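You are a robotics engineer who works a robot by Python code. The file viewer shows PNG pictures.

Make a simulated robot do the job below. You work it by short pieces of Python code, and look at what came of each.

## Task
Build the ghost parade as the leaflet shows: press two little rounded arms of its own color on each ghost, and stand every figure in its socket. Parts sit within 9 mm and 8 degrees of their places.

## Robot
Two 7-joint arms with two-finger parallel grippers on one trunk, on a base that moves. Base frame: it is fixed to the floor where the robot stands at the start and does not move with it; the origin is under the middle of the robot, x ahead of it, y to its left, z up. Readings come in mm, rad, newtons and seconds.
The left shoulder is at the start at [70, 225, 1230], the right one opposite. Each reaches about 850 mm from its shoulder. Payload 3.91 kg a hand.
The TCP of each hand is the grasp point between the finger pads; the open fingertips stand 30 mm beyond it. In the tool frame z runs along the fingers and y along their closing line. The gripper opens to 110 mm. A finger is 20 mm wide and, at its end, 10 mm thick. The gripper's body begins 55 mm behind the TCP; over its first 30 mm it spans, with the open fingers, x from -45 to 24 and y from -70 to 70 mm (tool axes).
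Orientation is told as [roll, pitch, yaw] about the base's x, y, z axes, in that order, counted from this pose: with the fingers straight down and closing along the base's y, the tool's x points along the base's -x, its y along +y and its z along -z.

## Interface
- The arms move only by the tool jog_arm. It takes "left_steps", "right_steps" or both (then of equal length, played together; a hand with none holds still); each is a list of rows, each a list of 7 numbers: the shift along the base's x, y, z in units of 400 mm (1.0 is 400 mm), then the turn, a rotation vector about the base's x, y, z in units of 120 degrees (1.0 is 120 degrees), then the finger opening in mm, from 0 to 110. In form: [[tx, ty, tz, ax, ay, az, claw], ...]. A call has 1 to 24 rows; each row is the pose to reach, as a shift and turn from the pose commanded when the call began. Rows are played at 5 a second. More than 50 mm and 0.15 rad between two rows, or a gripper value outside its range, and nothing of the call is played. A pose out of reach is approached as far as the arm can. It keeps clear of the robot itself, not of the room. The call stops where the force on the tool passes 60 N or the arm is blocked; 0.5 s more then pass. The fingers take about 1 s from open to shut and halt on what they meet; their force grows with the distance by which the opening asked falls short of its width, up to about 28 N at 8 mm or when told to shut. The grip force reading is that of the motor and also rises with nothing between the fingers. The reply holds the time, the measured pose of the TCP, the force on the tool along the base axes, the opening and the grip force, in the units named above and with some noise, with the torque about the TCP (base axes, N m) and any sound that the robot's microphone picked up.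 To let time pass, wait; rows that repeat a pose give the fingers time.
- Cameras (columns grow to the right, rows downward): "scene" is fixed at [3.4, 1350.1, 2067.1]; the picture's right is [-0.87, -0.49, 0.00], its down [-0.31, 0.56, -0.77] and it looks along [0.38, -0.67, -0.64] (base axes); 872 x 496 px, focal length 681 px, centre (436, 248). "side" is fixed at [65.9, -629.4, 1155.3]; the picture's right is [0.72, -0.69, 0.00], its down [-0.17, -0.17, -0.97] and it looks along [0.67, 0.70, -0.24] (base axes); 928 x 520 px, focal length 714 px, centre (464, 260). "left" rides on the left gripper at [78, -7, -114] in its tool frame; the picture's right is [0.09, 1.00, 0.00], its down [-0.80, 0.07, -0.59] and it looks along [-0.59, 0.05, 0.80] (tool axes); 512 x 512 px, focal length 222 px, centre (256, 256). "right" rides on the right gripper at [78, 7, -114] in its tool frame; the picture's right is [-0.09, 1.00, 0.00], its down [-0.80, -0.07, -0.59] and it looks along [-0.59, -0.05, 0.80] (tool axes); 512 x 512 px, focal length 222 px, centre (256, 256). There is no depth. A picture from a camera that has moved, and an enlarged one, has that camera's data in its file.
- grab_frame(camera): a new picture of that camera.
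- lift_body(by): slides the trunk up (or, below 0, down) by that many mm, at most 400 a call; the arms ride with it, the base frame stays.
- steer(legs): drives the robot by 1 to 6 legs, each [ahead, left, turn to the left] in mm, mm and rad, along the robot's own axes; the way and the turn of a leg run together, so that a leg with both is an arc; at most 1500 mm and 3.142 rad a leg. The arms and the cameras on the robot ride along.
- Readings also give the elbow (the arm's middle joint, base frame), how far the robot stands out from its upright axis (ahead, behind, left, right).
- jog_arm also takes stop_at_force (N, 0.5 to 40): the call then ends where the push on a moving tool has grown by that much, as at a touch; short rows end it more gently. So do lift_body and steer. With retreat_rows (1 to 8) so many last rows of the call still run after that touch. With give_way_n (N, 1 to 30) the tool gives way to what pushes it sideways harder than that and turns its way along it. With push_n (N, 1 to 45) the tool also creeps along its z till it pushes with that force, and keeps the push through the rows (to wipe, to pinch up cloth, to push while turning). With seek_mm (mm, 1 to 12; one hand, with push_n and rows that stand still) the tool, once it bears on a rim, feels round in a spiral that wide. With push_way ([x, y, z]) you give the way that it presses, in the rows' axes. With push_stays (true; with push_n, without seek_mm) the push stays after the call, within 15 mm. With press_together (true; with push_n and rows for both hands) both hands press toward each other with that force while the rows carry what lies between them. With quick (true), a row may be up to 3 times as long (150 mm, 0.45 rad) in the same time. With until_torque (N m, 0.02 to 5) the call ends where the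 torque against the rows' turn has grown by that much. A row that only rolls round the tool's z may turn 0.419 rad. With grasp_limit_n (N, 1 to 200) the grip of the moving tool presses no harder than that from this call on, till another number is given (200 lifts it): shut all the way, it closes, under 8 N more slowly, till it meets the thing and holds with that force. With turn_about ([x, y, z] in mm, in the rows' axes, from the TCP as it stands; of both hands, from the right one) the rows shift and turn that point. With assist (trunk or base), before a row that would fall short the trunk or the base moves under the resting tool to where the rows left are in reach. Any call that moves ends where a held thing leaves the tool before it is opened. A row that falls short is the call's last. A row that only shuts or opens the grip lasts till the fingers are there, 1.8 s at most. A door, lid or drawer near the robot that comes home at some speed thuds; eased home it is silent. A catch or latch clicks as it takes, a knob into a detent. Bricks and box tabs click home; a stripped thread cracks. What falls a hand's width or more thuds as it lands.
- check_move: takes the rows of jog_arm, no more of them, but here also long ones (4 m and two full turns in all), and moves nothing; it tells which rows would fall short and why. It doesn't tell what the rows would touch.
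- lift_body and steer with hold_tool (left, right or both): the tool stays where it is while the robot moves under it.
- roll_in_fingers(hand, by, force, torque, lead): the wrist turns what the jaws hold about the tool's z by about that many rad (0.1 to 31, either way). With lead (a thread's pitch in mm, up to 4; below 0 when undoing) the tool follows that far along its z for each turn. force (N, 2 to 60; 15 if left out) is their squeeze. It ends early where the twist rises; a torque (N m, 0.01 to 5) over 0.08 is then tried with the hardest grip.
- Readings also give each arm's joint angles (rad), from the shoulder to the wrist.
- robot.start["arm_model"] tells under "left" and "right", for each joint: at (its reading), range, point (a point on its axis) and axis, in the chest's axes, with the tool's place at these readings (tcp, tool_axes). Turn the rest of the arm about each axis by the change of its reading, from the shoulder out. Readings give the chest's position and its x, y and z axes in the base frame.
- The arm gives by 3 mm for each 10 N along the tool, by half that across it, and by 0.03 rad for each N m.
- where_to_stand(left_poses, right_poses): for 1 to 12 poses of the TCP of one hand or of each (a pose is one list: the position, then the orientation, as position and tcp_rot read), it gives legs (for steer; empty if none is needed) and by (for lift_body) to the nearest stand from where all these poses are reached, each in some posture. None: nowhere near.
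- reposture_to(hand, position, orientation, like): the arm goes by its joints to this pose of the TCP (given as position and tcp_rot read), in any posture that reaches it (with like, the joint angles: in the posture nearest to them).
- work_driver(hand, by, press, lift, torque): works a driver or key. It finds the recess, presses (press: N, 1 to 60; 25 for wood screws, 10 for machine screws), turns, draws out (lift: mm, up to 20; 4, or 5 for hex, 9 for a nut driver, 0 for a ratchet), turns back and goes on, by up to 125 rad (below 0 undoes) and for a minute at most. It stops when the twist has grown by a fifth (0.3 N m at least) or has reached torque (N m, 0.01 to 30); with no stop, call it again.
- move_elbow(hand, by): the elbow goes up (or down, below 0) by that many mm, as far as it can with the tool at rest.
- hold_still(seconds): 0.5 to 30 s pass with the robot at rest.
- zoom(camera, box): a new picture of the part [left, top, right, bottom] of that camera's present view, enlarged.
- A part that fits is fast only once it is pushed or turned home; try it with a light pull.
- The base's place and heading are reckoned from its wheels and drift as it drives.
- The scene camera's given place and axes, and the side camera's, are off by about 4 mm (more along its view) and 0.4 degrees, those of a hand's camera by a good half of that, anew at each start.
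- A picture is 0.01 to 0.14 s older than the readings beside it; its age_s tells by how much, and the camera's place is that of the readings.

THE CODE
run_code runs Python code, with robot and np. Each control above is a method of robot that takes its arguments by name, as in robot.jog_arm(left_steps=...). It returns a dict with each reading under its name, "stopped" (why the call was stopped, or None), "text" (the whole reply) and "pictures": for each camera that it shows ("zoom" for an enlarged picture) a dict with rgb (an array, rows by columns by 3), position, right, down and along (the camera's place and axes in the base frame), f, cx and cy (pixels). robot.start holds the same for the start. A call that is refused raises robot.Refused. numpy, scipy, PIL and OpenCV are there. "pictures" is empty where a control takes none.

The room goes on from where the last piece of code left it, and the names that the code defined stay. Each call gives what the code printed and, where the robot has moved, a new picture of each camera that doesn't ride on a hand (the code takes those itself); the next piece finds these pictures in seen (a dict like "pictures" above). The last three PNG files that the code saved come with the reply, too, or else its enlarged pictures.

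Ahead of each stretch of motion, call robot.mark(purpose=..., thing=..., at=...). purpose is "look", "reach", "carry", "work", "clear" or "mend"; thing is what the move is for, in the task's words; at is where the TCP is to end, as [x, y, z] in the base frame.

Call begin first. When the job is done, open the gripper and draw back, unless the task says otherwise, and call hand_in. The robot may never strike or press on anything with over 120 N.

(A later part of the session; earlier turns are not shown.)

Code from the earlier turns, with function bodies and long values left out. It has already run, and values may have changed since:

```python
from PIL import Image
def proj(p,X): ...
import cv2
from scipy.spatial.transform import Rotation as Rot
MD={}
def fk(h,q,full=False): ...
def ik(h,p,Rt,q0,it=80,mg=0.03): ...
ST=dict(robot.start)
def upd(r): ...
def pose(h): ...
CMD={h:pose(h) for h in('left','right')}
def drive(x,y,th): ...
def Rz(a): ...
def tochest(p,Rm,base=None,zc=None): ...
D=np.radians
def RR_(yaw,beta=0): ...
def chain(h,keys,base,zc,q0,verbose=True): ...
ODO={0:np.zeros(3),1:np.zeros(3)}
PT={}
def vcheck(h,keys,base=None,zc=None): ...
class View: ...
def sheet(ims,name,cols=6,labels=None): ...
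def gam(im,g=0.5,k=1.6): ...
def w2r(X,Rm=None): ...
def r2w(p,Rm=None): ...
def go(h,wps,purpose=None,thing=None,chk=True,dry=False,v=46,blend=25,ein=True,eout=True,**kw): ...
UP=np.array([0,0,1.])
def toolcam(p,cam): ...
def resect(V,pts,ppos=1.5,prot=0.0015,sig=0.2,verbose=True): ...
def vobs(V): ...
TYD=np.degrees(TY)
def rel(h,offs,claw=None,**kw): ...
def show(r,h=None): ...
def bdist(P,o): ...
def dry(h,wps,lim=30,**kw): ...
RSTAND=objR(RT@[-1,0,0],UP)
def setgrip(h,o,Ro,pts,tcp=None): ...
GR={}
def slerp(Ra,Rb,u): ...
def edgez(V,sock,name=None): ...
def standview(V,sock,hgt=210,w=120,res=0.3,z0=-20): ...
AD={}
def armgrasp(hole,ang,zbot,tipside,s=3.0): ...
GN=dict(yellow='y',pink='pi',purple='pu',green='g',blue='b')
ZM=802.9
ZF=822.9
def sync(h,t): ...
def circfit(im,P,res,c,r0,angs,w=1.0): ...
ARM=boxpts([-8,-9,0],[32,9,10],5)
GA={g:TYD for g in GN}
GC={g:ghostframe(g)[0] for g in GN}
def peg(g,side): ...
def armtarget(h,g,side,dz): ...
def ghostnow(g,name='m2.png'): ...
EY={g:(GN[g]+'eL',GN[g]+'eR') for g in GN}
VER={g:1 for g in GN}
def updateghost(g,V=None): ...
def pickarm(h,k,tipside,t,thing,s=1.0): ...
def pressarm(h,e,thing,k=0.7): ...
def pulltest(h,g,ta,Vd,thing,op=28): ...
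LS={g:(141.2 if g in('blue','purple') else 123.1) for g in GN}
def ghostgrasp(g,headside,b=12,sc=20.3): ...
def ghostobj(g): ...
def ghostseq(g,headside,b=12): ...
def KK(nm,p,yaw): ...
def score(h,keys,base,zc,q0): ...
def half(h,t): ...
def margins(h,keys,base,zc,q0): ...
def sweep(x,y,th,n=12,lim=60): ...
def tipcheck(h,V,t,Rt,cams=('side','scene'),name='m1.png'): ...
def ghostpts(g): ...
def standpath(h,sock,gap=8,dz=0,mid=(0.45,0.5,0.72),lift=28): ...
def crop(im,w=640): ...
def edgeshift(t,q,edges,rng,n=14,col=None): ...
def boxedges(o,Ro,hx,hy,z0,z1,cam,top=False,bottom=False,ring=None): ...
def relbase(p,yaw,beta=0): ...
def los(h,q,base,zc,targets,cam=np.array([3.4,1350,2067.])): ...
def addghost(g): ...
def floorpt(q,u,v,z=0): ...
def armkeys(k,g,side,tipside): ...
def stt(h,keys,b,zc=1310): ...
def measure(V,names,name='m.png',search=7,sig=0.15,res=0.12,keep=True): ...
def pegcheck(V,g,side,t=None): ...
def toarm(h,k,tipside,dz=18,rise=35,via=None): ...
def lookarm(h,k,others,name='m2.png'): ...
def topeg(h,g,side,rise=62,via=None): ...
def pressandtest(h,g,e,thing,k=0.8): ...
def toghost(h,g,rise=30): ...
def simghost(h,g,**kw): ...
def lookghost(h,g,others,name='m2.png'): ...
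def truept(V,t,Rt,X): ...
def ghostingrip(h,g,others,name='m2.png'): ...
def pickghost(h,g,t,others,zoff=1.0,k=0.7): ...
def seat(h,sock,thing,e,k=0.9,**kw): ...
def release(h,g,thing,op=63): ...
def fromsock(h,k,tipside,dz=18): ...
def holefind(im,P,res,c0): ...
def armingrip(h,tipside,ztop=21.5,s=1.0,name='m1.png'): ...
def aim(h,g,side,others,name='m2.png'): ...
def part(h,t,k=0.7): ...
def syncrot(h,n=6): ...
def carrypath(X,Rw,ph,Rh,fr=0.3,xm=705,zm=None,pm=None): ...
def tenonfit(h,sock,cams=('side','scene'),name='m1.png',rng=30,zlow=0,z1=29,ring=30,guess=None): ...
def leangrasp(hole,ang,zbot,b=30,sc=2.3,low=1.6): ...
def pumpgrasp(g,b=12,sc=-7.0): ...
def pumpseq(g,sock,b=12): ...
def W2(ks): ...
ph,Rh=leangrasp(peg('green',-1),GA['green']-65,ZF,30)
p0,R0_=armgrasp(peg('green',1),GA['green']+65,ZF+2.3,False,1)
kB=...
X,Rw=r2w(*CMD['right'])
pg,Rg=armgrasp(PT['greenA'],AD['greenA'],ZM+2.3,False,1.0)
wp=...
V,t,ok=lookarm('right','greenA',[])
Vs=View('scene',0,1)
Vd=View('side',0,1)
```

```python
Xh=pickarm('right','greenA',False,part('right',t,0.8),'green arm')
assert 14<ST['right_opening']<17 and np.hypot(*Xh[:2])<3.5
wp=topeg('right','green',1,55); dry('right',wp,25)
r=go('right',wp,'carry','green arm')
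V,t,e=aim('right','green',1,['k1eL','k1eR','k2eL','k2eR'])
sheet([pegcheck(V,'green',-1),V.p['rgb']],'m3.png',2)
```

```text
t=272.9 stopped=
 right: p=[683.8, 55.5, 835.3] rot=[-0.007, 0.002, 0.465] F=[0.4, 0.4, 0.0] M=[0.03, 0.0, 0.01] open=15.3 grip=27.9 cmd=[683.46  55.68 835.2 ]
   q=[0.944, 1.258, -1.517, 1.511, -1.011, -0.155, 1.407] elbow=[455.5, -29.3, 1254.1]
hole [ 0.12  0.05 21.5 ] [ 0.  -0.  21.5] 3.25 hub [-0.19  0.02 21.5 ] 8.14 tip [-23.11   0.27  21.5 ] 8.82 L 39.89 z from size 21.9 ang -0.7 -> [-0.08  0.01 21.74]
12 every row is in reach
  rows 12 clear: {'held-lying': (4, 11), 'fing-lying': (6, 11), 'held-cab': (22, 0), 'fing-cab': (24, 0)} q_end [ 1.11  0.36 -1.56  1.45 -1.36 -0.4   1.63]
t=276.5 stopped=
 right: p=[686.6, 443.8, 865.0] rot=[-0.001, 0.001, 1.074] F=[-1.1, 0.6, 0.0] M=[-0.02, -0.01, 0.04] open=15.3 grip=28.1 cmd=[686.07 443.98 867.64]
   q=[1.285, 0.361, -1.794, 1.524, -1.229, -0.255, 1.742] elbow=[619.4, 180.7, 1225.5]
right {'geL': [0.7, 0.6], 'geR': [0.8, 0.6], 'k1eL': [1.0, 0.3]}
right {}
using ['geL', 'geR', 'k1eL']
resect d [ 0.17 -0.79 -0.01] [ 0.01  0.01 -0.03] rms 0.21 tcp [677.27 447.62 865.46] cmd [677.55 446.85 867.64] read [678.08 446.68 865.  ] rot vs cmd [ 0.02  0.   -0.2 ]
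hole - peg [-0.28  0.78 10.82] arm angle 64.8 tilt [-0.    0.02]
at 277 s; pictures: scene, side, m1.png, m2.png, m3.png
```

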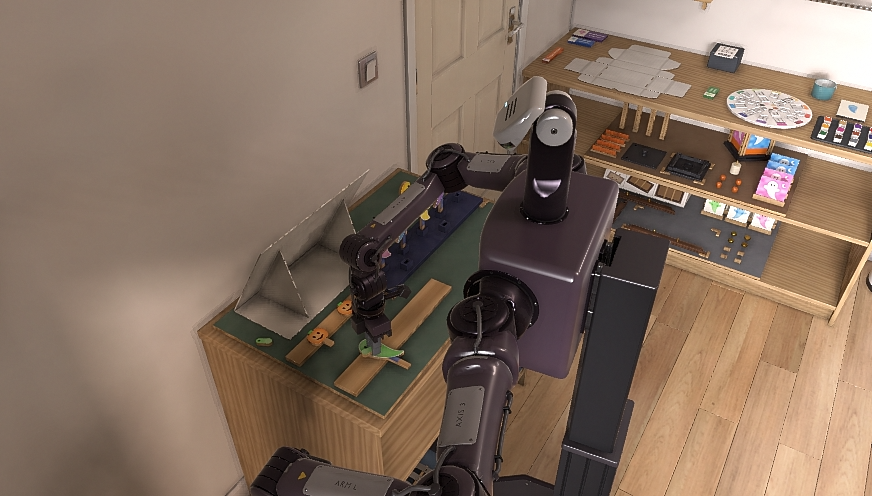

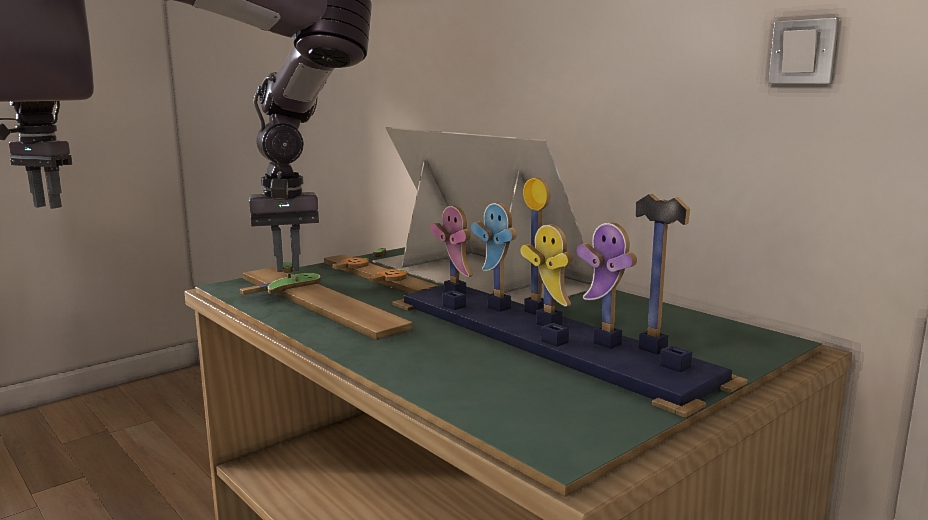

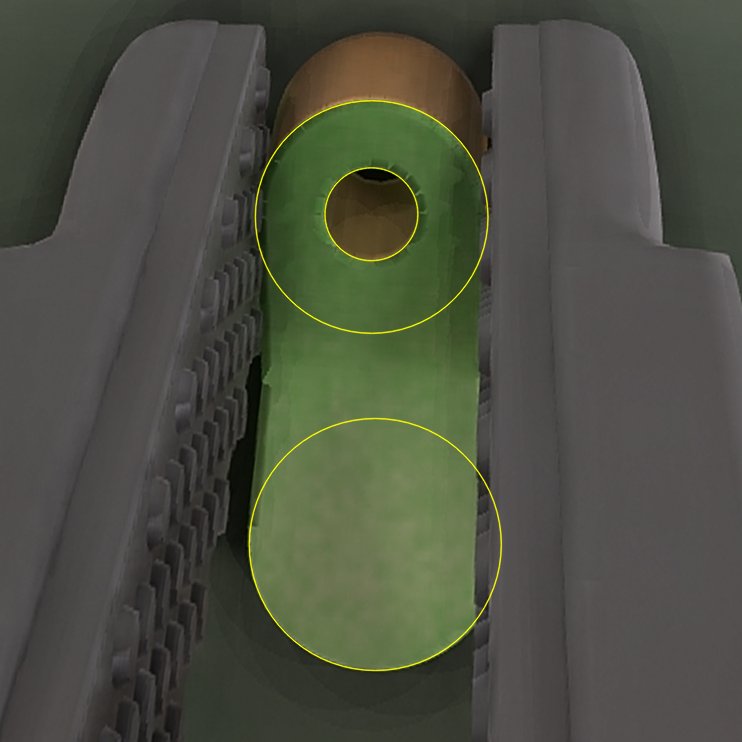

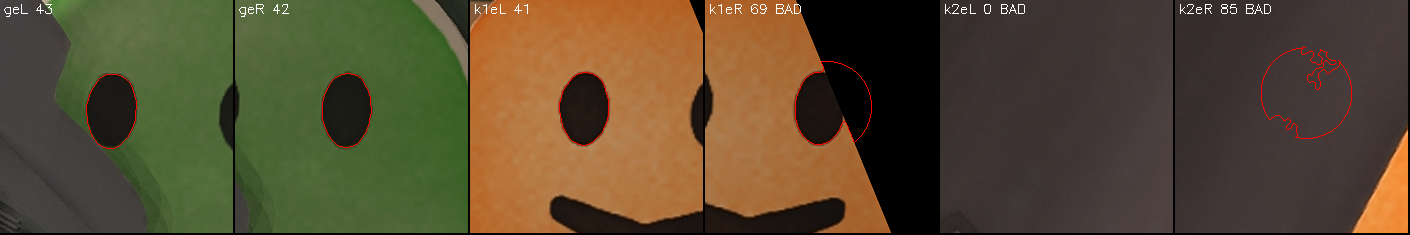

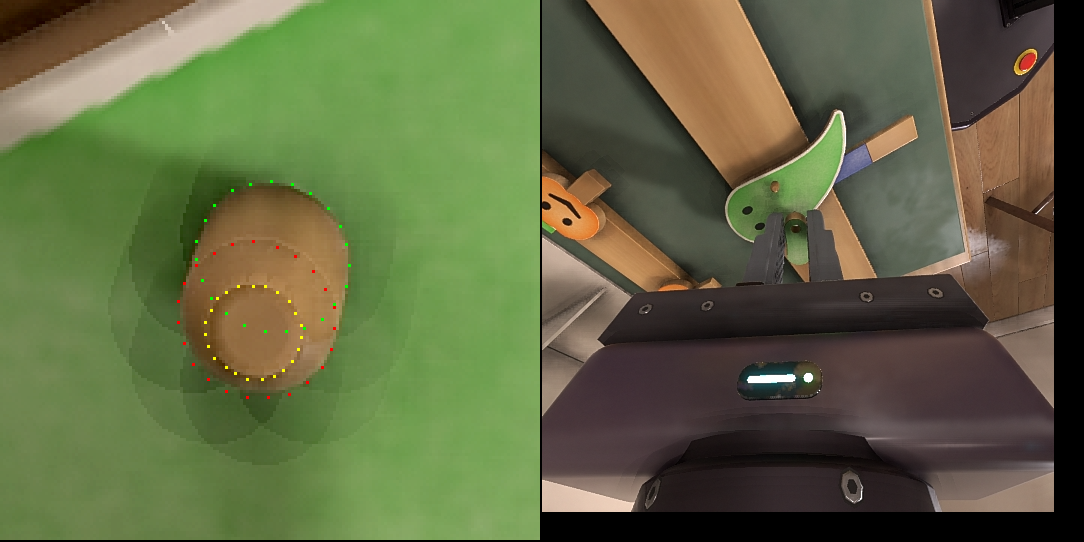

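```python
ok=pressandtest('right','green',e,'green arm'); print(ok)
import time
def evalkeys(h,ks,b,zc,q0):
    """min joint margin (without j3) and worst error at the keys"""
    q=np.array(q0); p,Rm=fk(h,q); C=Rz(b[2]); c=np.array([b[0],b[1],zc])+C@np.array([9,0,0]); p=C@p+c; Rm=C@Rm; rg=MD[h]['rg']; out=[]
    for nm,p1,R1 in ks:
        rv=Rot.from_matrix(R1@Rm.T).as_rotvec(); n=int(max(np.linalg.norm(np.array(p1)-p)/70,np.linalg.norm(rv)/0.25))+1
        for u in np.linspace(0,1,n+1)[1:]: q,e=ik(h,*tochest(p+(np.array(p1)-p)*u,Rot.from_rotvec(rv*u).as_matrix()@Rm,b,zc),q,mg=0.01,it=30)
        out.append((nm,e,q.copy())); p,Rm=np.array(p1,float),R1
    return out
t0=time.time()
kG=W2([ghostseq('green',False)[i] for i in(1,5)])
for lean in(12,8):
  kP=W2([('m',np.array([690,100,950.]),RR_(85))]+[pumpseq('k1','Spk2',lean)[i] for i in(1,4,5)]+[pumpseq('k2','Spk1',lean)[i] for i in(1,4,5)])
  for b in[(246,459,0.25),(246,480,0.25),(247,490,0.3),(247,490,0.2)]:
    for zc in(1313,1270):
        o1=evalkeys('right',[kB[2],kB[5]]+kG,b,zc,ST['right_joint angles']); o2=evalkeys('right',kP,b,zc,ST['right_joint angles'])
        print(lean,b,zc,' '.join(f"{n}:{'!' if e>0.004 else ''}{q[3]:.2f}/{q[4]:.2f}" for n,e,q in o1+o2[1:]))
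print(time.time()-t0)
```

```text
t=278.7 stopped=
 right: p=[687.4, 443.1, 853.5] rot=[-0.003, -0.001, 1.075] F=[0.9, -1.0, 9.4] M=[-0.05, -0.02, 0.01] open=15.3 grip=27.8 cmd=[686.3  443.35 851.81]
   q=[1.264, 0.354, -1.805, 1.496, -1.203, -0.265, 1.719] elbow=[617.7, 181.8, 1220.9]
  EXTRA: ['heard: snap']
went down 11.6 of 10.8
pull: tenon moved (right, up) [-0.6  4.2] F [0.0, 1.1, -0.5]
set down F [-0.2, 0.7, 1.2]
True
12 (246, 459, 0.25) 1313 g:0.55/-0.61 on:1.69/-0.61 green:1.33/-1.25 in:0.27/1.15 k1:0.84/-1.14 hover:1.17/1.37 in:1.01/1.38 k2:0.30/-1.18 hover:1.66/1.46 in:1.53/1.45
12 (246, 459, 0.25) 1270 g:0.75/-0.70 on:1.79/-0.73 green:1.44/-1.32 in:0.62/1.22 k1:0.95/-1.25 hover:1.39/1.28 in:1.24/1.36 k2:0.54/-1.30 hover:1.83/1.46 in:1.71/1.46
12 (246, 480, 0.25) 1313 g:0.65/-0.60 on:1.70/-0.62 green:1.37/-1.24 in:!0.04/1.03 k1:0.86/-1.14 hover:1.08/1.37 in:0.92/1.37 k2:0.46/-1.19 hover:1.63/1.46 in:1.49/1.45
12 (246, 480, 0.25) 1270 g:0.83/-0.69 on:1.80/-0.74 green:1.48/-1.31 in:0.34/1.19 k1:0.97/-1.25 hover:1.30/1.29 in:1.15/1.36 k2:0.64/-1.29 hover:1.80/1.42 in:1.68/1.46
12 (247, 490, 0.3) 1313 g:0.80/-0.60 on:1.75/-0.62 green:1.45/-1.21 in:!0.04/1.05 k1:0.96/-1.14 hover:1.00/1.42 in:0.84/1.39 k2:0.68/-1.18 hover:1.62/1.46 in:1.49/1.45
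12 (247, 490, 0.3) 1270 g:0.95/-0.68 on:1.84/-0.75 green:1.56/-1.29 in:0.79/-0.01 k1:1.06/-1.25 hover:1.23/1.36 in:1.07/1.41 k2:0.80/-1.31 hover:1.79/1.45 in:1.67/1.46
12 (247, 490, 0.2) 1313 g:0.57/-0.61 on:1.67/-0.63 green:1.34/-1.25 in:!0.04/1.03 k1:0.79/-1.14 hover:1.06/1.32 in:0.89/1.32 k2:0.33/-1.17 hover:1.61/1.42 in:1.47/1.44
12 (247, 490, 0.2) 1270 g:0.77/-0.69 on:1.77/-0.75 green:1.44/-1.32 in:0.17/1.14 k1:0.91/-1.25 hover:1.28/1.23 in:1.13/1.31 k2:0.56/-1.28 hover:1.79/1.36 in:1.66/1.42
8 (246, 459, 0.25) 1313 g:0.55/-0.61 on:1.69/-0.61 green:1.33/-1.25 in:0.27/1.15 k1:0.98/-1.09 hover:1.07/1.46 in:0.89/1.44 k2:0.57/-1.19 hover:1.60/1.46 in:1.46/1.45
8 (246, 459, 0.25) 1270 g:0.75/-0.70 on:1.79/-0.73 green:1.44/-1.32 in:0.62/1.22 k1:1.09/-1.20 hover:1.29/1.42 in:1.13/1.46 k2:0.75/-1.25 hover:1.77/1.46 in:1.65/1.46
8 (246, 480, 0.25) 1313 g:0.65/-0.60 on:1.70/-0.62 green:1.37/-1.24 in:!0.04/1.03 k1:1.00/-1.09 hover:0.97/1.45 in:0.79/1.42 k2:0.69/-1.15 hover:1.56/1.46 in:1.43/1.45
8 (246, 480, 0.25) 1270 g:0.83/-0.69 on:1.80/-0.74 green:1.48/-1.31 in:0.34/1.19 k1:1.10/-1.20 hover:1.20/1.42 in:1.04/1.45 k2:0.84/-1.23 hover:1.74/1.46 in:1.62/1.46
8 (247, 490, 0.3) 1313 g:0.80/-0.60 on:1.75/-0.62 green:1.45/-1.21 in:!0.04/1.05 k1:1.08/-1.09 hover:0.90/1.46 in:0.71/1.42 k2:0.80/-1.22 hover:1.56/1.46 in:1.42/1.45
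8 (247, 490, 0.3) 1270 g:0.95/-0.68 on:1.84/-0.75 green:1.56/-1.29 in:0.79/-0.01 k1:1.18/-1.20 hover:1.13/1.46 in:0.98/1.45 k2:0.89/-1.36 hover:1.74/1.46 in:1.62/1.46
8 (247, 490, 0.2) 1313 g:0.57/-0.61 on:1.67/-0.63 green:1.34/-1.25 in:!0.04/1.03 k1:0.94/-1.09 hover:0.94/1.40 in:0.76/1.38 k2:0.61/-1.15 hover:1.54/1.46 in:1.40/1.45
8 (247, 490, 0.2) 1270 g:0.77/-0.69 on:1.77/-0.75 green:1.44/-1.32 in:0.17/1.14 k1:1.05/-1.20 hover:1.18/1.36 in:1.02/1.40 k2:0.77/-1.22 hover:1.72/1.46 in:1.59/1.46
0.9898014068603516
at 281 s; pictures: scene, side, m1.png
```

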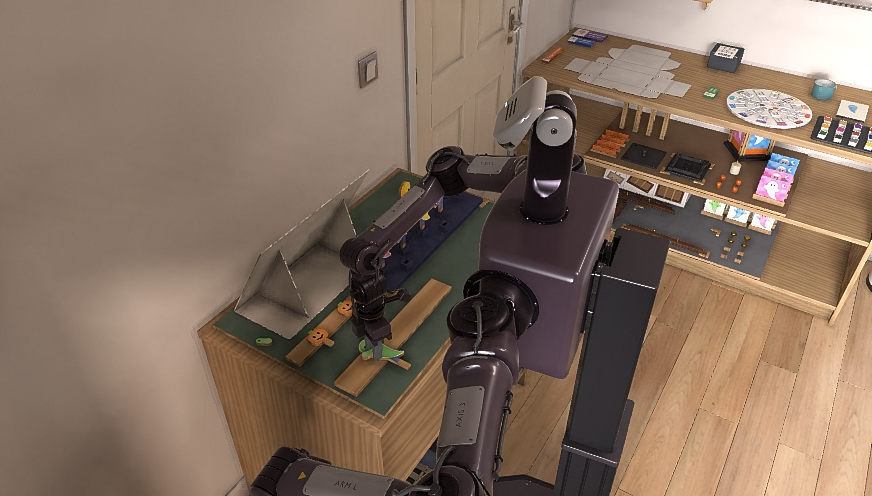

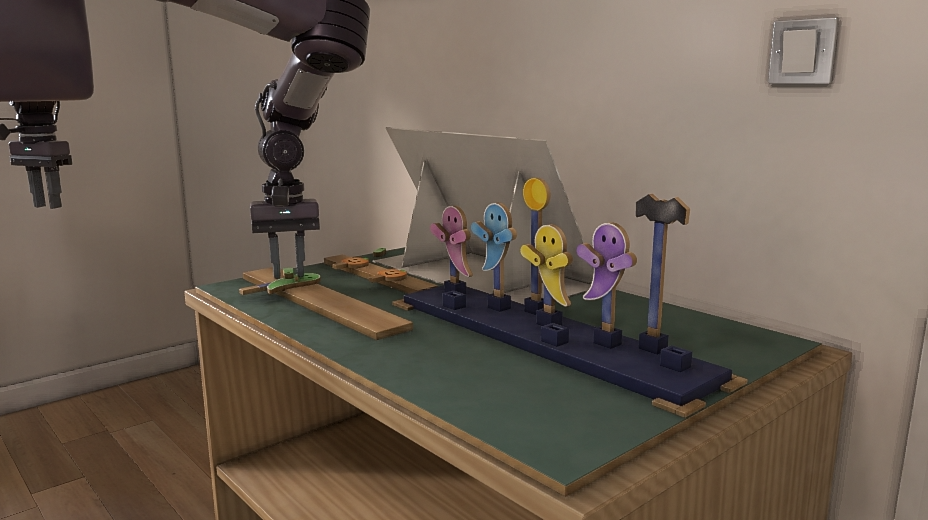

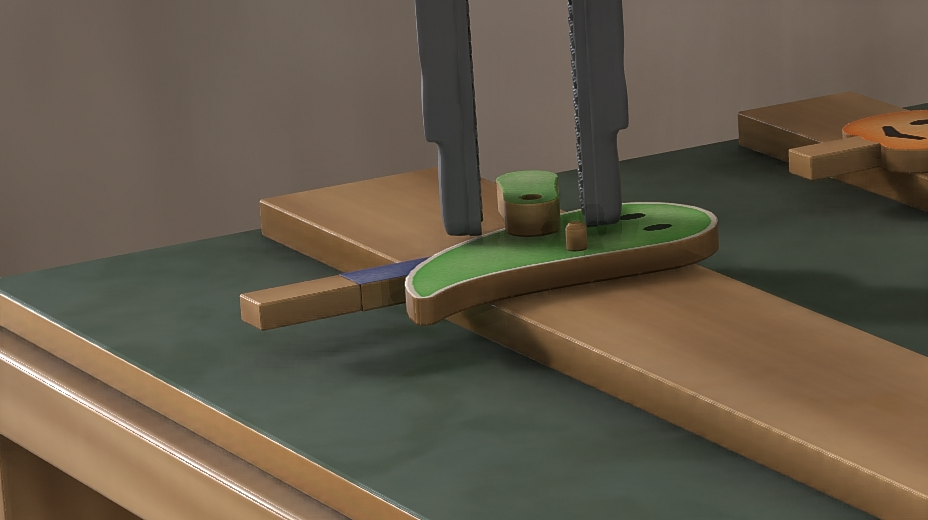

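```python
X,Rw=r2w(*CMD['right']); pg,Rg=leangrasp(PT['greenB'],AD['greenB'],ZM,30)
wp=[(X+[0,0,40],Rw,28,25),(np.array([750,440,950.]),RR_(27.4-9,-24),28)]
dry('right',wp,40)
robot.mark(purpose='reach',thing='green arm',at=[float(x) for x in w2r(pg)])
r=go('right',wp)
sweep(246,459,0.25)
drive(246,459,0.25)
r=upd(robot.lift_body(by=-45))
for h in CMD: CMD[h]=pose(h)
show(r); print(ST['chest position'])
ODO[5]=ODO[4].copy(); STAND=5
VR=View('right',STAND)
oR=measure(VR,['k1eL','k1eR','k2eL','k2eR','greenB'],'m2.png',7,0.15,keep=False)
Image.fromarray(VR.p['rgb']).save('m1.png')
```

```text
9 every row is in reach
  rows 9 clear: {'fing-lying': (14, 0)} q_end [ 1.3   0.57 -1.62  1.75 -1.12 -0.58  2.4 ]
t=283.3 stopped=
 right: p=[759.1, 435.1, 950.3] rot=[0.002, -0.413, 0.315] F=[-0.2, 0.7, 0.7] M=[0.03, 0.02, -0.01] open=28.3 grip=0.0 cmd=[758.48 436.72 950.  ]
   q=[1.299, 0.578, -1.614, 1.765, -1.136, -0.586, 2.403] elbow=[603.5, 115.9, 1240.0]
leg [0.21 0.06 0.16] {'base': (np.float64(2.7), np.float64(1.0))}
t=284.9 stopped=
 left: p=[377.8, 1002.6, 939.5] rot=[-0.004, 0.003, 0.603] F=[-0.4, 0.1, 0.5] M=[0.0, -0.01, 0.03] open=32.3 grip=0.1 cmd=[ 377.8 1002.6  939.5]
   q=[1.393, 1.873, -1.822, 1.986, -1.161, -0.113, 2.004] elbow=[118.5, 959.6, 1318.3]
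 right: p=[756.0, 515.6, 950.7] rot=[0.0, -0.415, 0.47] F=[-0.4, -0.1, 0.1] M=[0.0, 0.01, -0.01] open=28.3 grip=0.1 cmd=[756.  515.6 950.7]
   q=[1.299, 0.578, -1.614, 1.765, -1.136, -0.586, 2.403] elbow=[653.2, 177.7, 1241.4]
[246.2, 458.6, 0.251] [250.2, 461.2, 1312.2] [533.0, 265.0, 577.0, 434.0]
t=286.0 stopped=
 left: p=[377.7, 1001.3, 893.6] rot=[-0.004, 0.003, 0.603] F=[-0.2, 0.0, -0.4] M=[-0.01, 0.01, 0.03] open=32.3 grip=0.2 cmd=[ 377.7 1001.3  893.6]
   q=[1.372, 1.873, -1.799, 1.99, -1.161, -0.11, 2.009] elbow=[118.1, 956.1, 1272.9]
 right: p=[756.4, 514.4, 905.1] rot=[0.0, -0.415, 0.47] F=[0.1, 0.1, -0.3] M=[-0.06, 0.02, -0.01] open=28.3 grip=0.0 cmd=[756.4 514.4 905.1]
   q=[1.304, 0.579, -1.618, 1.768, -1.138, -0.583, 2.409] elbow=[649.3, 174.6, 1195.9]
[249.2, 459.4, 1265.8]
right {'k1eL': [-0.2, -0.9], 'k1eR': [-0.1, -1.0], 'k2eL': [-0.3, -0.4], 'k2eR': [-0.2, -0.5]}
at 286 s; pictures: scene, side, m2.png, m1.png
```

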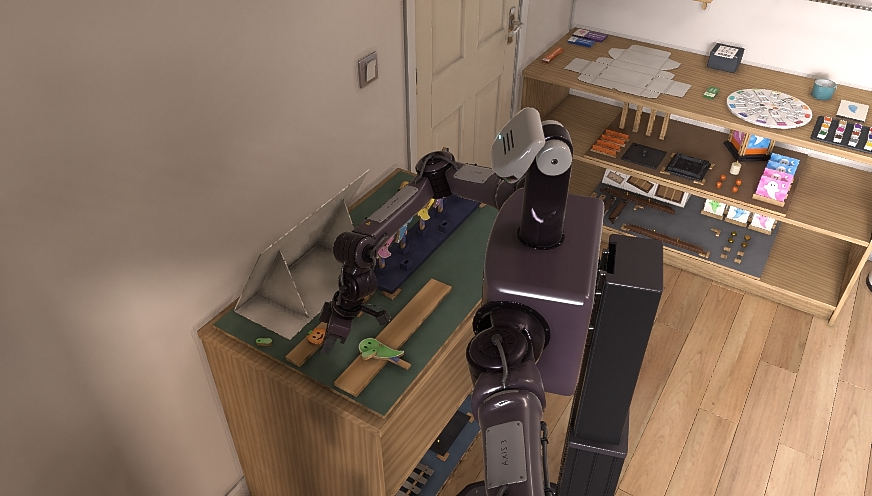

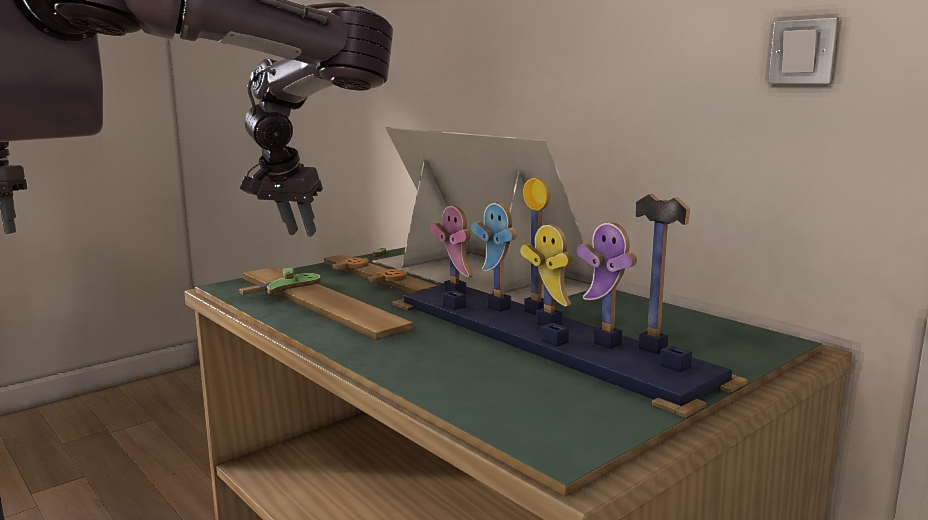

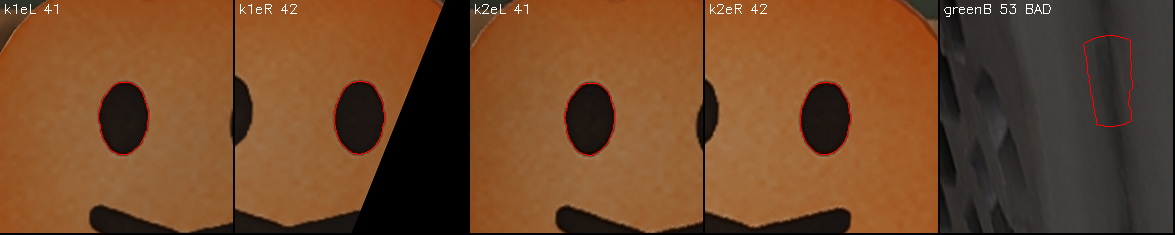

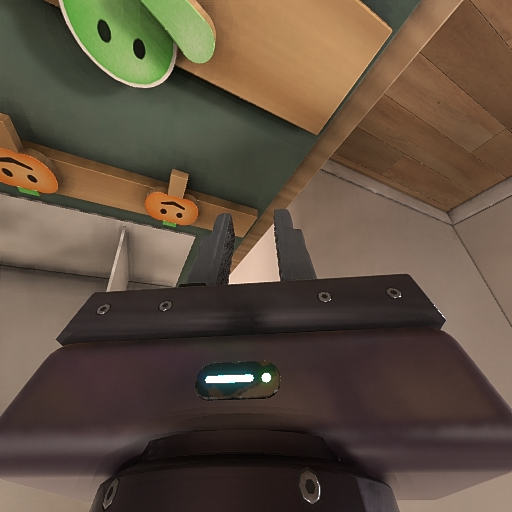

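```python
for k,X in oR.items(): VR.obs(k,X,0.15)
updateghost('green')
o2=measure(VR,list(EY['green']),'m2.png',5,0.15)
t,Rt=resect(VR,vobs(VR)); rd=r2w(pose('right')[0]); print('true - read',t-rd)
pg,Rg=leangrasp(PT['greenB'],AD['greenB'],ZM,30)
wp=[(pg+[-22,-11,52],Rg,28,25),(pg+[0,0,17],Rg,28)]
pl=dry('right',wp+[(pg,Rg,28)],60)
```

```text
scene {'geL': [-0.3, -0.4], 'geR': [-0.3, -0.3]}
moved [-0.26 -0.39  0.01]
green [705.88 431.74 822.9 ] eyes angle -2.72 stick angle -3.34
right {'g2eL': [-0.4, -0.3], 'g2eR': [-0.4, -0.5]}
resect d [-0.17 -0.22  0.64] [-0.05  0.09 -0.02] rms 0.46 tcp [746.84 519.15 905.87] cmd [747.48 517.67 905.1 ] read [747.48 517.67 905.1 ] rot vs cmd [0.03 0.09 0.11]
true - read [-0.65  1.48  0.77]
7 every row is in reach
  rows 7 clear: {'fing-cab': (2, 6), 'fing-pumpkins': (40, 2), 'body-braceL': (40, 4), 'wrist-leaf': (40, 5), 'fing-lying': (45, 0), 'body-leaf': (46, 4), 'fore-leaf': (47, 6), 'body-pumpkins': (48, 6), 'body-braceL2': (54, 6)} q_end [ 1.24  0.2  -1.69  0.72 -0.7  -0.21  1.8 ]
at 286 s; pictures: scene, side, t.png, m2.png
```

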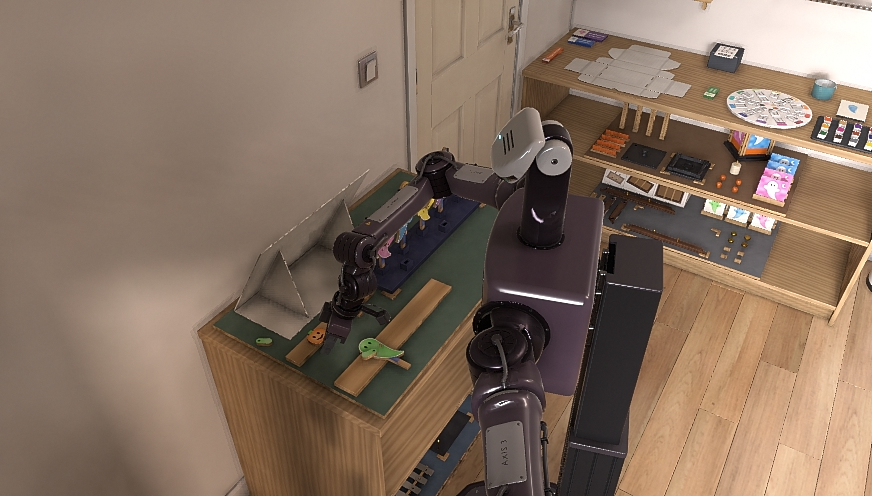

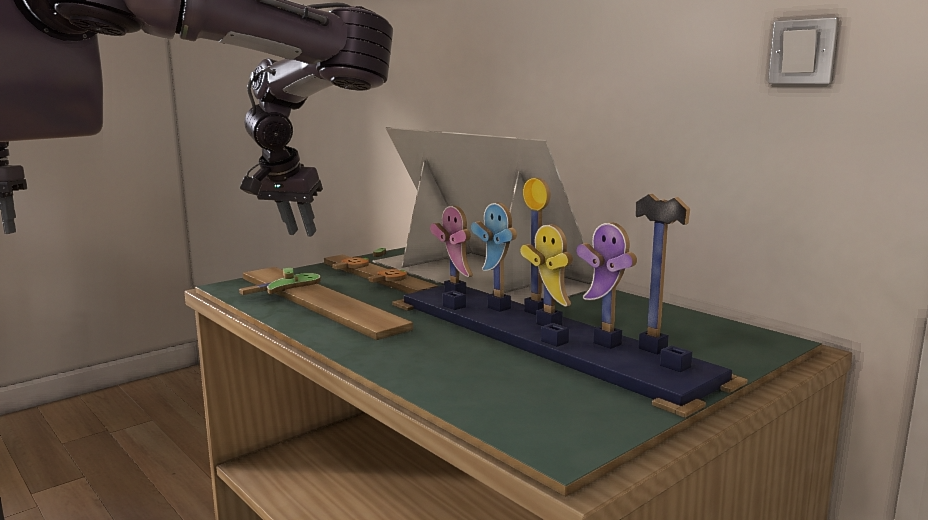

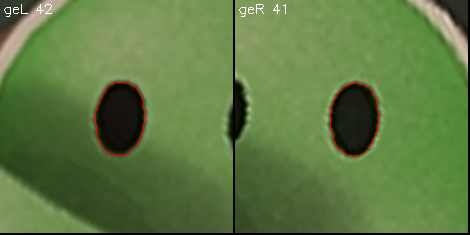

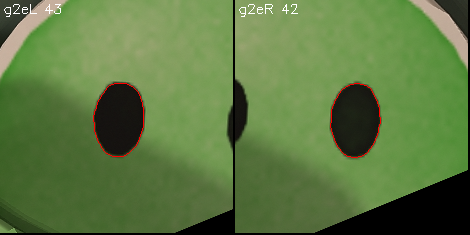

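```python
r=go('right',wp,'reach','green arm')
V=View('right',STAND); o=measure(V,['greenB','k2eL','k2eR'],'m2.png',6,0.15,keep=False)
for k in o: V.obs(k,o[k],0.15)
t,Rt=resect(V,vobs(V)); print('target',pg+[0,0,17])
tipcheck('right',V,t,Rt,name='m3.png')
Image.fromarray(V.p['rgb']).save('m1.png')
```

```text
t=287.9 stopped=
 right: p=[957.6, 537.0, 852.4] rot=[0.001, -0.524, 0.473] F=[0.4, -0.4, -0.2] M=[0.0, -0.01, 0.0] open=28.3 grip=0.1 cmd=[957.83 535.78 852.48]
   q=[1.271, 0.26, -1.674, 0.831, -0.73, -0.253, 1.826] elbow=[654.3, 271.1, 1178.2]
right {'greenB': [0.5, -0.6]}
resect d [ 0.74 -0.13 -0.  ] [0.   0.01 0.  ] rms 0.03 tcp [947.87 542.87 853.16] cmd [948.79 540.18 852.48] read [948.55 541.4  852.4 ] rot vs cmd [ 0.05 -0.11  0.12]
target [948.79 540.18 852.48]
at 288 s; pictures: scene, side, m2.png, m3.png, m1.png
```

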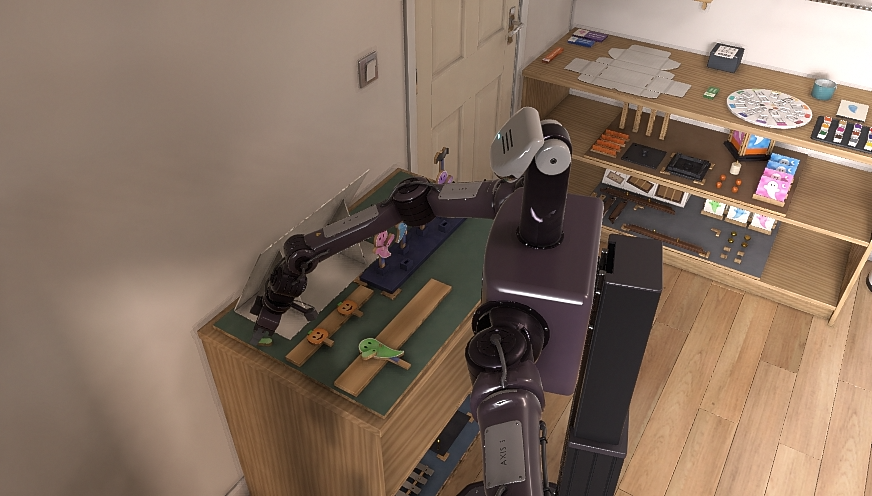

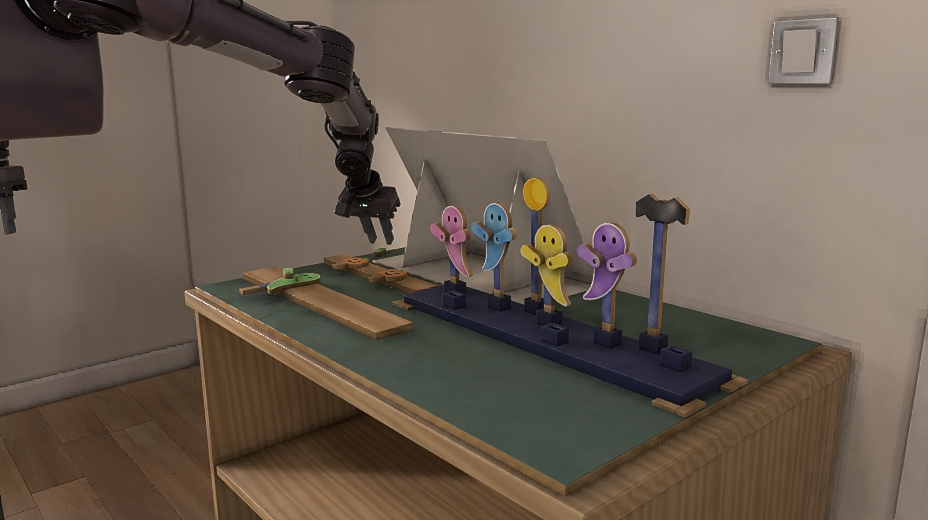

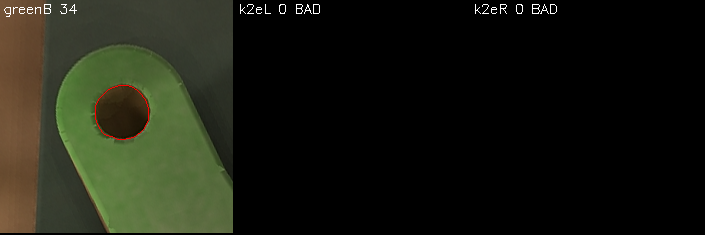

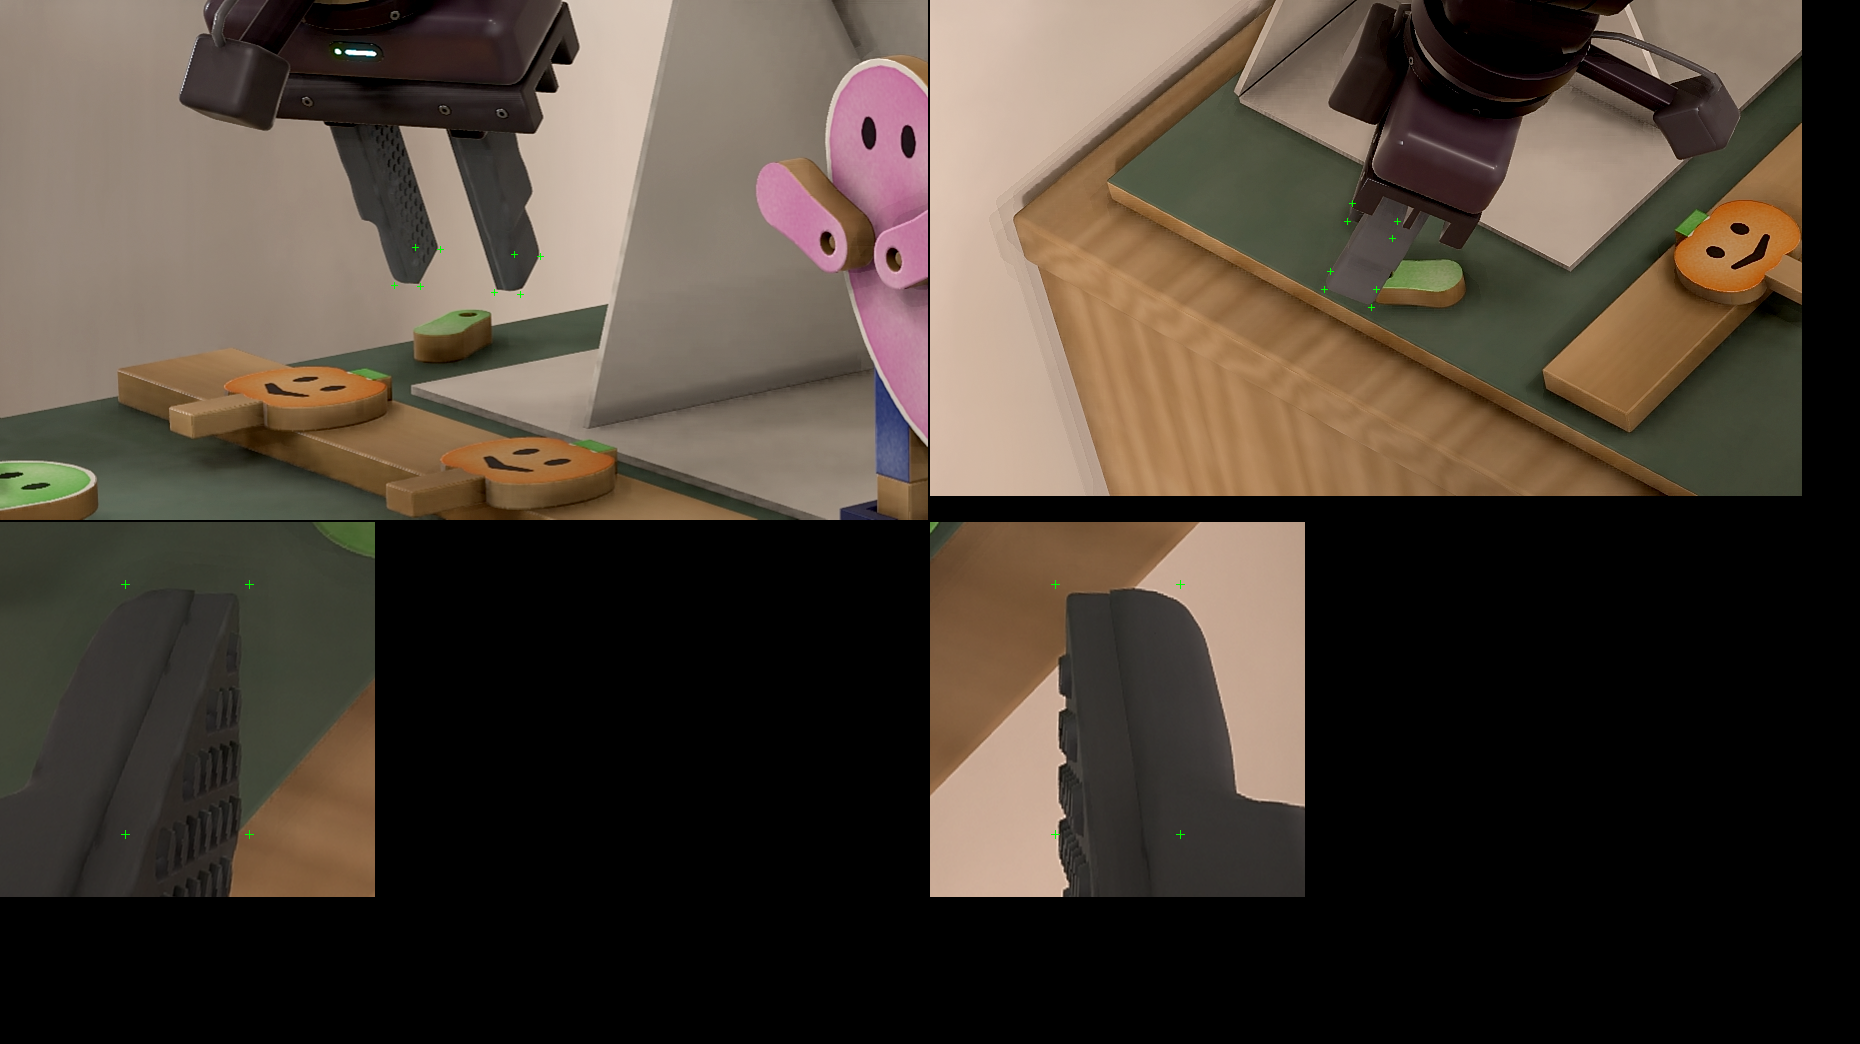

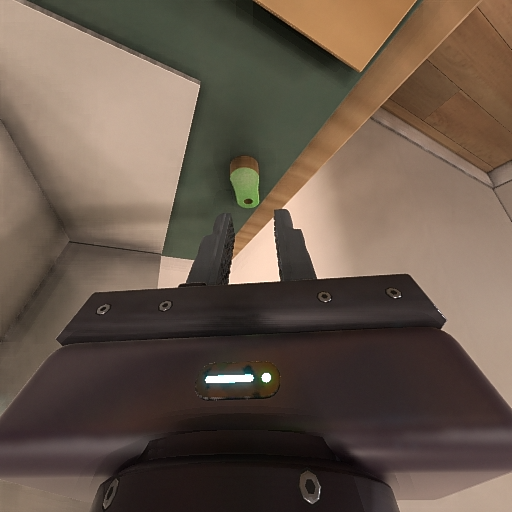

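```python
sync('right',part('right',t,0.85))
r=go('right',[(pg+[0,0,10],Rg,28,3),(pg,Rg,28)],'reach','green arm',v=8,stop_at_force=5)
V=View('right',STAND); o=measure(V,['greenB'],'m2.png',6,0.15); t,Rt=resect(V,vobs(V)); print('target',pg,'off',t-pg)
assert not r['stopped'] and np.abs(t-pg).max()<2.5
rel('right',[[0,0,0]],0)
def leaningrip(h,hole,ang,ztop,name='m1.png',Rt=None):
    V=View(h,STAND); q=V.cal(); res=0.07; d=np.array([np.cos(D(ang)),np.sin(D(ang)),0]); sd=np.cross(UP,d)
    im,P=V.patch(np.r_[hole[:2],ztop]+d*12,26,res,sd,-d,n=2); im0=im.copy(); n=im.shape[0]
    def px(X): v=X-P[0,0]; return np.array([v@sd/res,-(v@d)/res])
    Xh=holefind(im0,P,res,px(np.r_[hole[:2],ztop])); a0=-np.pi/2; out=[]
    for c,r0,angs,w in((Xh,3.25,np.linspace(0,6.283,40,endpoint=False),0.3),(Xh,8.05,a0+np.pi+np.linspace(-1.1,1.1,40),0.5),(Xh+d*23.0,9.05,a0+np.linspace(-1.5,1.5,40),0.9)):
        i2=im0.copy(); out.append(circfit(i2,P,res,px(c),r0,angs,w)); m=(i2!=im0).any(2); im[m]=i2[m]
    (Xh2,rh),(Xb,rb),(Xt,rt)=out; Image.fromarray(im).save(name); L=np.linalg.norm(Xt-Xb)+rb+rt; u=Xt-Xh2
    print('hole',Xh,Xh2,round(rh,2),'hub',Xb,round(rb,2),'tip',Xt,round(rt,2),'L',round(L,2),'dir',np.degrees(np.arctan2(u[1],u[0])).round(1))
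    qt=toolcam(V.p,h); Rc=np.array([q['right'],q['down'],q['along']]).T; Rw=Rc@np.array([qt['right'],qt['down'],qt['along']]); tw=q['position']-Rw@qt['position']
    print('tcp of this view',tw,'hole in tool',Rw.T@((Xh+Xh2)/2-tw),'camera height over the arm',q['position'][2]-ztop)
    return V,tw,Rw,(Xh+Xh2)/2,np.degrees(np.arctan2(u[1],u[0])),L
V,tw,Rw,Xh,an,L_=leaningrip('right',PT['greenB'],AD['greenB'],812.9)
```

```text
t=289.1 stopped=
 right: p=[957.9, 534.4, 834.3] rot=[0.001, -0.524, 0.473] F=[-0.5, -0.7, -0.1] M=[0.01, -0.02, -0.02] open=28.3 grip=0.0 cmd=[957.83 535.78 835.48]
   q=[1.237, 0.236, -1.681, 0.771, -0.693, -0.236, 1.796] elbow=[652.5, 277.2, 1170.9]
right {'greenB': [-0.6, -0.5]}
resect d [0.24 0.39 0.06] [-0.  0.  0.] rms 0.02 tcp [948.4  540.15 835.26] cmd [948.79 540.18 835.48] read [948.87 538.8  834.3 ] rot vs cmd [-0.01 -0.03  0.18]
target [948.79 540.18 835.48] off [-0.39 -0.03 -0.22]
t=290.1 stopped=
 right: p=[958.2, 534.5, 836.3] rot=[-0.001, -0.523, 0.476] F=[0.0, 0.3, -0.4] M=[-0.05, -0.01, 0.0] open=15.0 grip=28.0 cmd=[957.83 535.78 835.48]
   q=[1.239, 0.236, -1.679, 0.77, -0.696, -0.236, 1.796] elbow=[652.1, 275.3, 1167.8]
hole [956.5 545.4 812.9] [956.5  545.35 812.9 ] 3.26 hub [955.68 545.11 812.9 ] 8.51 tip [935.55 535.19 812.9 ] 9.15 L 40.11 dir -154.1
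tcp of this view [949.17 541.6  835.14] hole in tool [ 3.98 -0.07 23.39] camera height over the arm 82.37698109335622
at 290 s; pictures: scene, side, m2.png, m1.png
```

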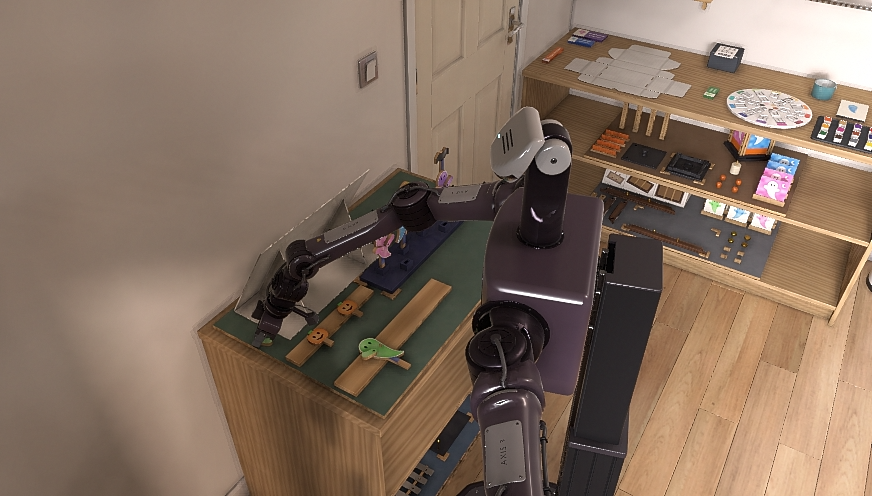

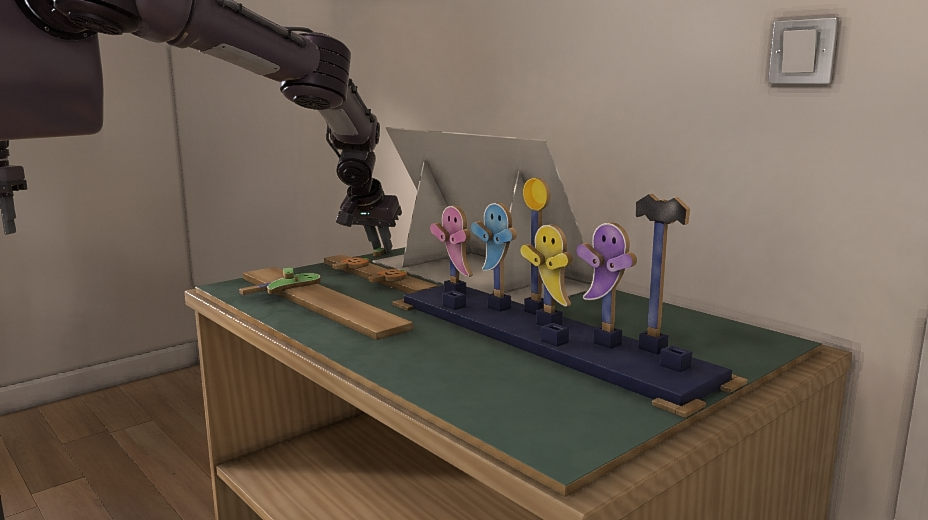

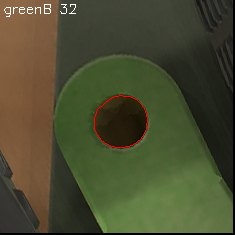

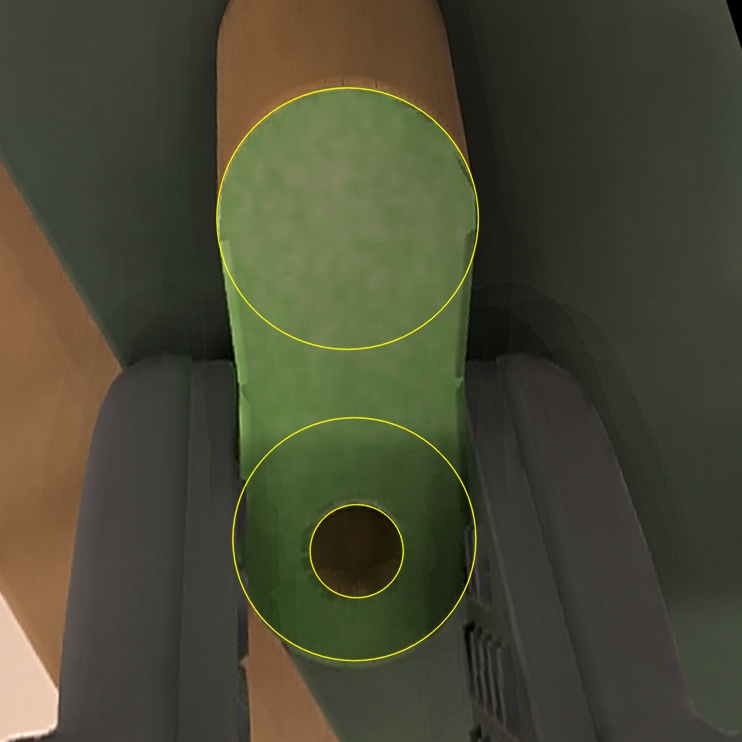

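```python
dd=np.array([np.cos(D(an)),np.sin(D(an)),0]); setgrip('right',Xh-0.25*dd-[0,0,10],Rz(D(-153.5)),ARM,(tw,Rw)); print(GR['right'])
X,Rw=r2w(*CMD['right']); ph,Rh=armtarget('right','green',-1,13)
wp=[(X+[-8,-4,48],Rw,0,25),(np.array([790,470,905.]),slerp(Rw,Rh,0.5),0,60),(ph+[8,3,30],Rh,0,24),(ph,Rh,0)]
dry('right',wp,45)
r=go('right',wp,'carry','green arm')
V,t,e=aim('right','green',-1,['k2eL','k2eR'])
def armoverlay(V,h,g,side,t,Rt):
    a,Ra=GR[h]; tl=V.tile(peg(g,side)+[0,0,12],26,3); q=V.tcal(tl); im=cv2.resize(gam(tl['rgb'],0.6,1.3),None,fx=2,fy=2,interpolation=cv2.INTER_CUBIC); an_=np.linspace(0,6.283,28); C=np.c_[np.cos(an_),np.sin(an_),0*an_]
    def dots(P,c):
        for uv in proj(q,P)*2: im[int(uv[1]-1):int(uv[1]+1),int(uv[0]-1):int(uv[0]+1)]=c
    for z in(0,7.1): dots(peg(g,side)+C*3+[0,0,z],(255,0,0))
    o=t+Rt@a; Ro=Rt@Ra
    for P in(C*3.3+[0,0,10],C*8+[0,0,10],C*8,C*9+[23,0,10]): dots(o+P@Ro.T,(255,255,0))
    u=(proj(q,peg(g,side)+[0,0,12])*2).astype(int); return im[max(0,u[1]-200):u[1]+200,max(0,u[0]-220):u[0]+220]
t,Rt=resect(V,vobs(V))
sheet([armoverlay(View('scene',0,1),'right','green',-1,t,Rt),armoverlay(View('side',0,1),'right','green',-1,t,Rt),pegcheck(V,'green',-1),V.p['rgb']],'m1.png',2)
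```

```text
(array([ 8.76, -0.09, 32.17]), array([[ 0.87,  0.01, -0.5 ],
       [ 0.02, -1.  ,  0.  ],
       [-0.5 , -0.01, -0.87]]))
14 every row is in reach
  rows 14 clear: {'held-lying': (4, 13), 'fing-lying': (5, 13), 'held-cab': (23, 0), 'fing-cab': (24, 0), 'body-braceL': (33, 2), 'held-pumpkins': (35, 2), 'wrist-leaf': (38, 0), 'fing-pumpkins': (40, 3)} q_end [ 1.4   0.98 -1.92  1.81 -0.79  0.22  0.66]
t=293.3 stopped=
 right: p=[688.4, 408.4, 867.0] rot=[0.002, -0.522, 1.963] F=[-0.1, -0.2, 0.4] M=[-0.03, 0.01, 0.0] open=15.0 grip=28.1 cmd=[687.5  409.22 868.14]
   q=[1.405, 0.99, -1.92, 1.819, -0.799, 0.213, 0.656] elbow=[602.0, 68.4, 1230.1]
right {'g2eL': [0.8, -0.9], 'g2eR': [0.8, -1.0], 'k2eL': [0.2, -1.3]}
right {}
using ['g2eL', 'g2eR', 'k2eL']
resect d [0.55 0.59 0.46] [-0.    0.01 -0.03] rms 0.16 tcp [679.61 413.03 867.04] cmd [679.18 412.11 868.14] read [680.08 411.29 867.  ] rot vs cmd [-0.18 -0.02  0.18]
hole - peg [ 0.42  0.81 11.87] arm angle -64.8 tilt [-11.18  26.2 ]
resect d [0.55 0.59 0.46] [-0.    0.01 -0.03] rms 0.16 tcp [679.61 413.03 867.04] cmd [679.18 412.11 868.14] read [680.08 411.29 867.  ] rot vs cmd [-0.18 -0.02  0.18]
at 293 s; pictures: scene, side, m2.png, m1.png
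```

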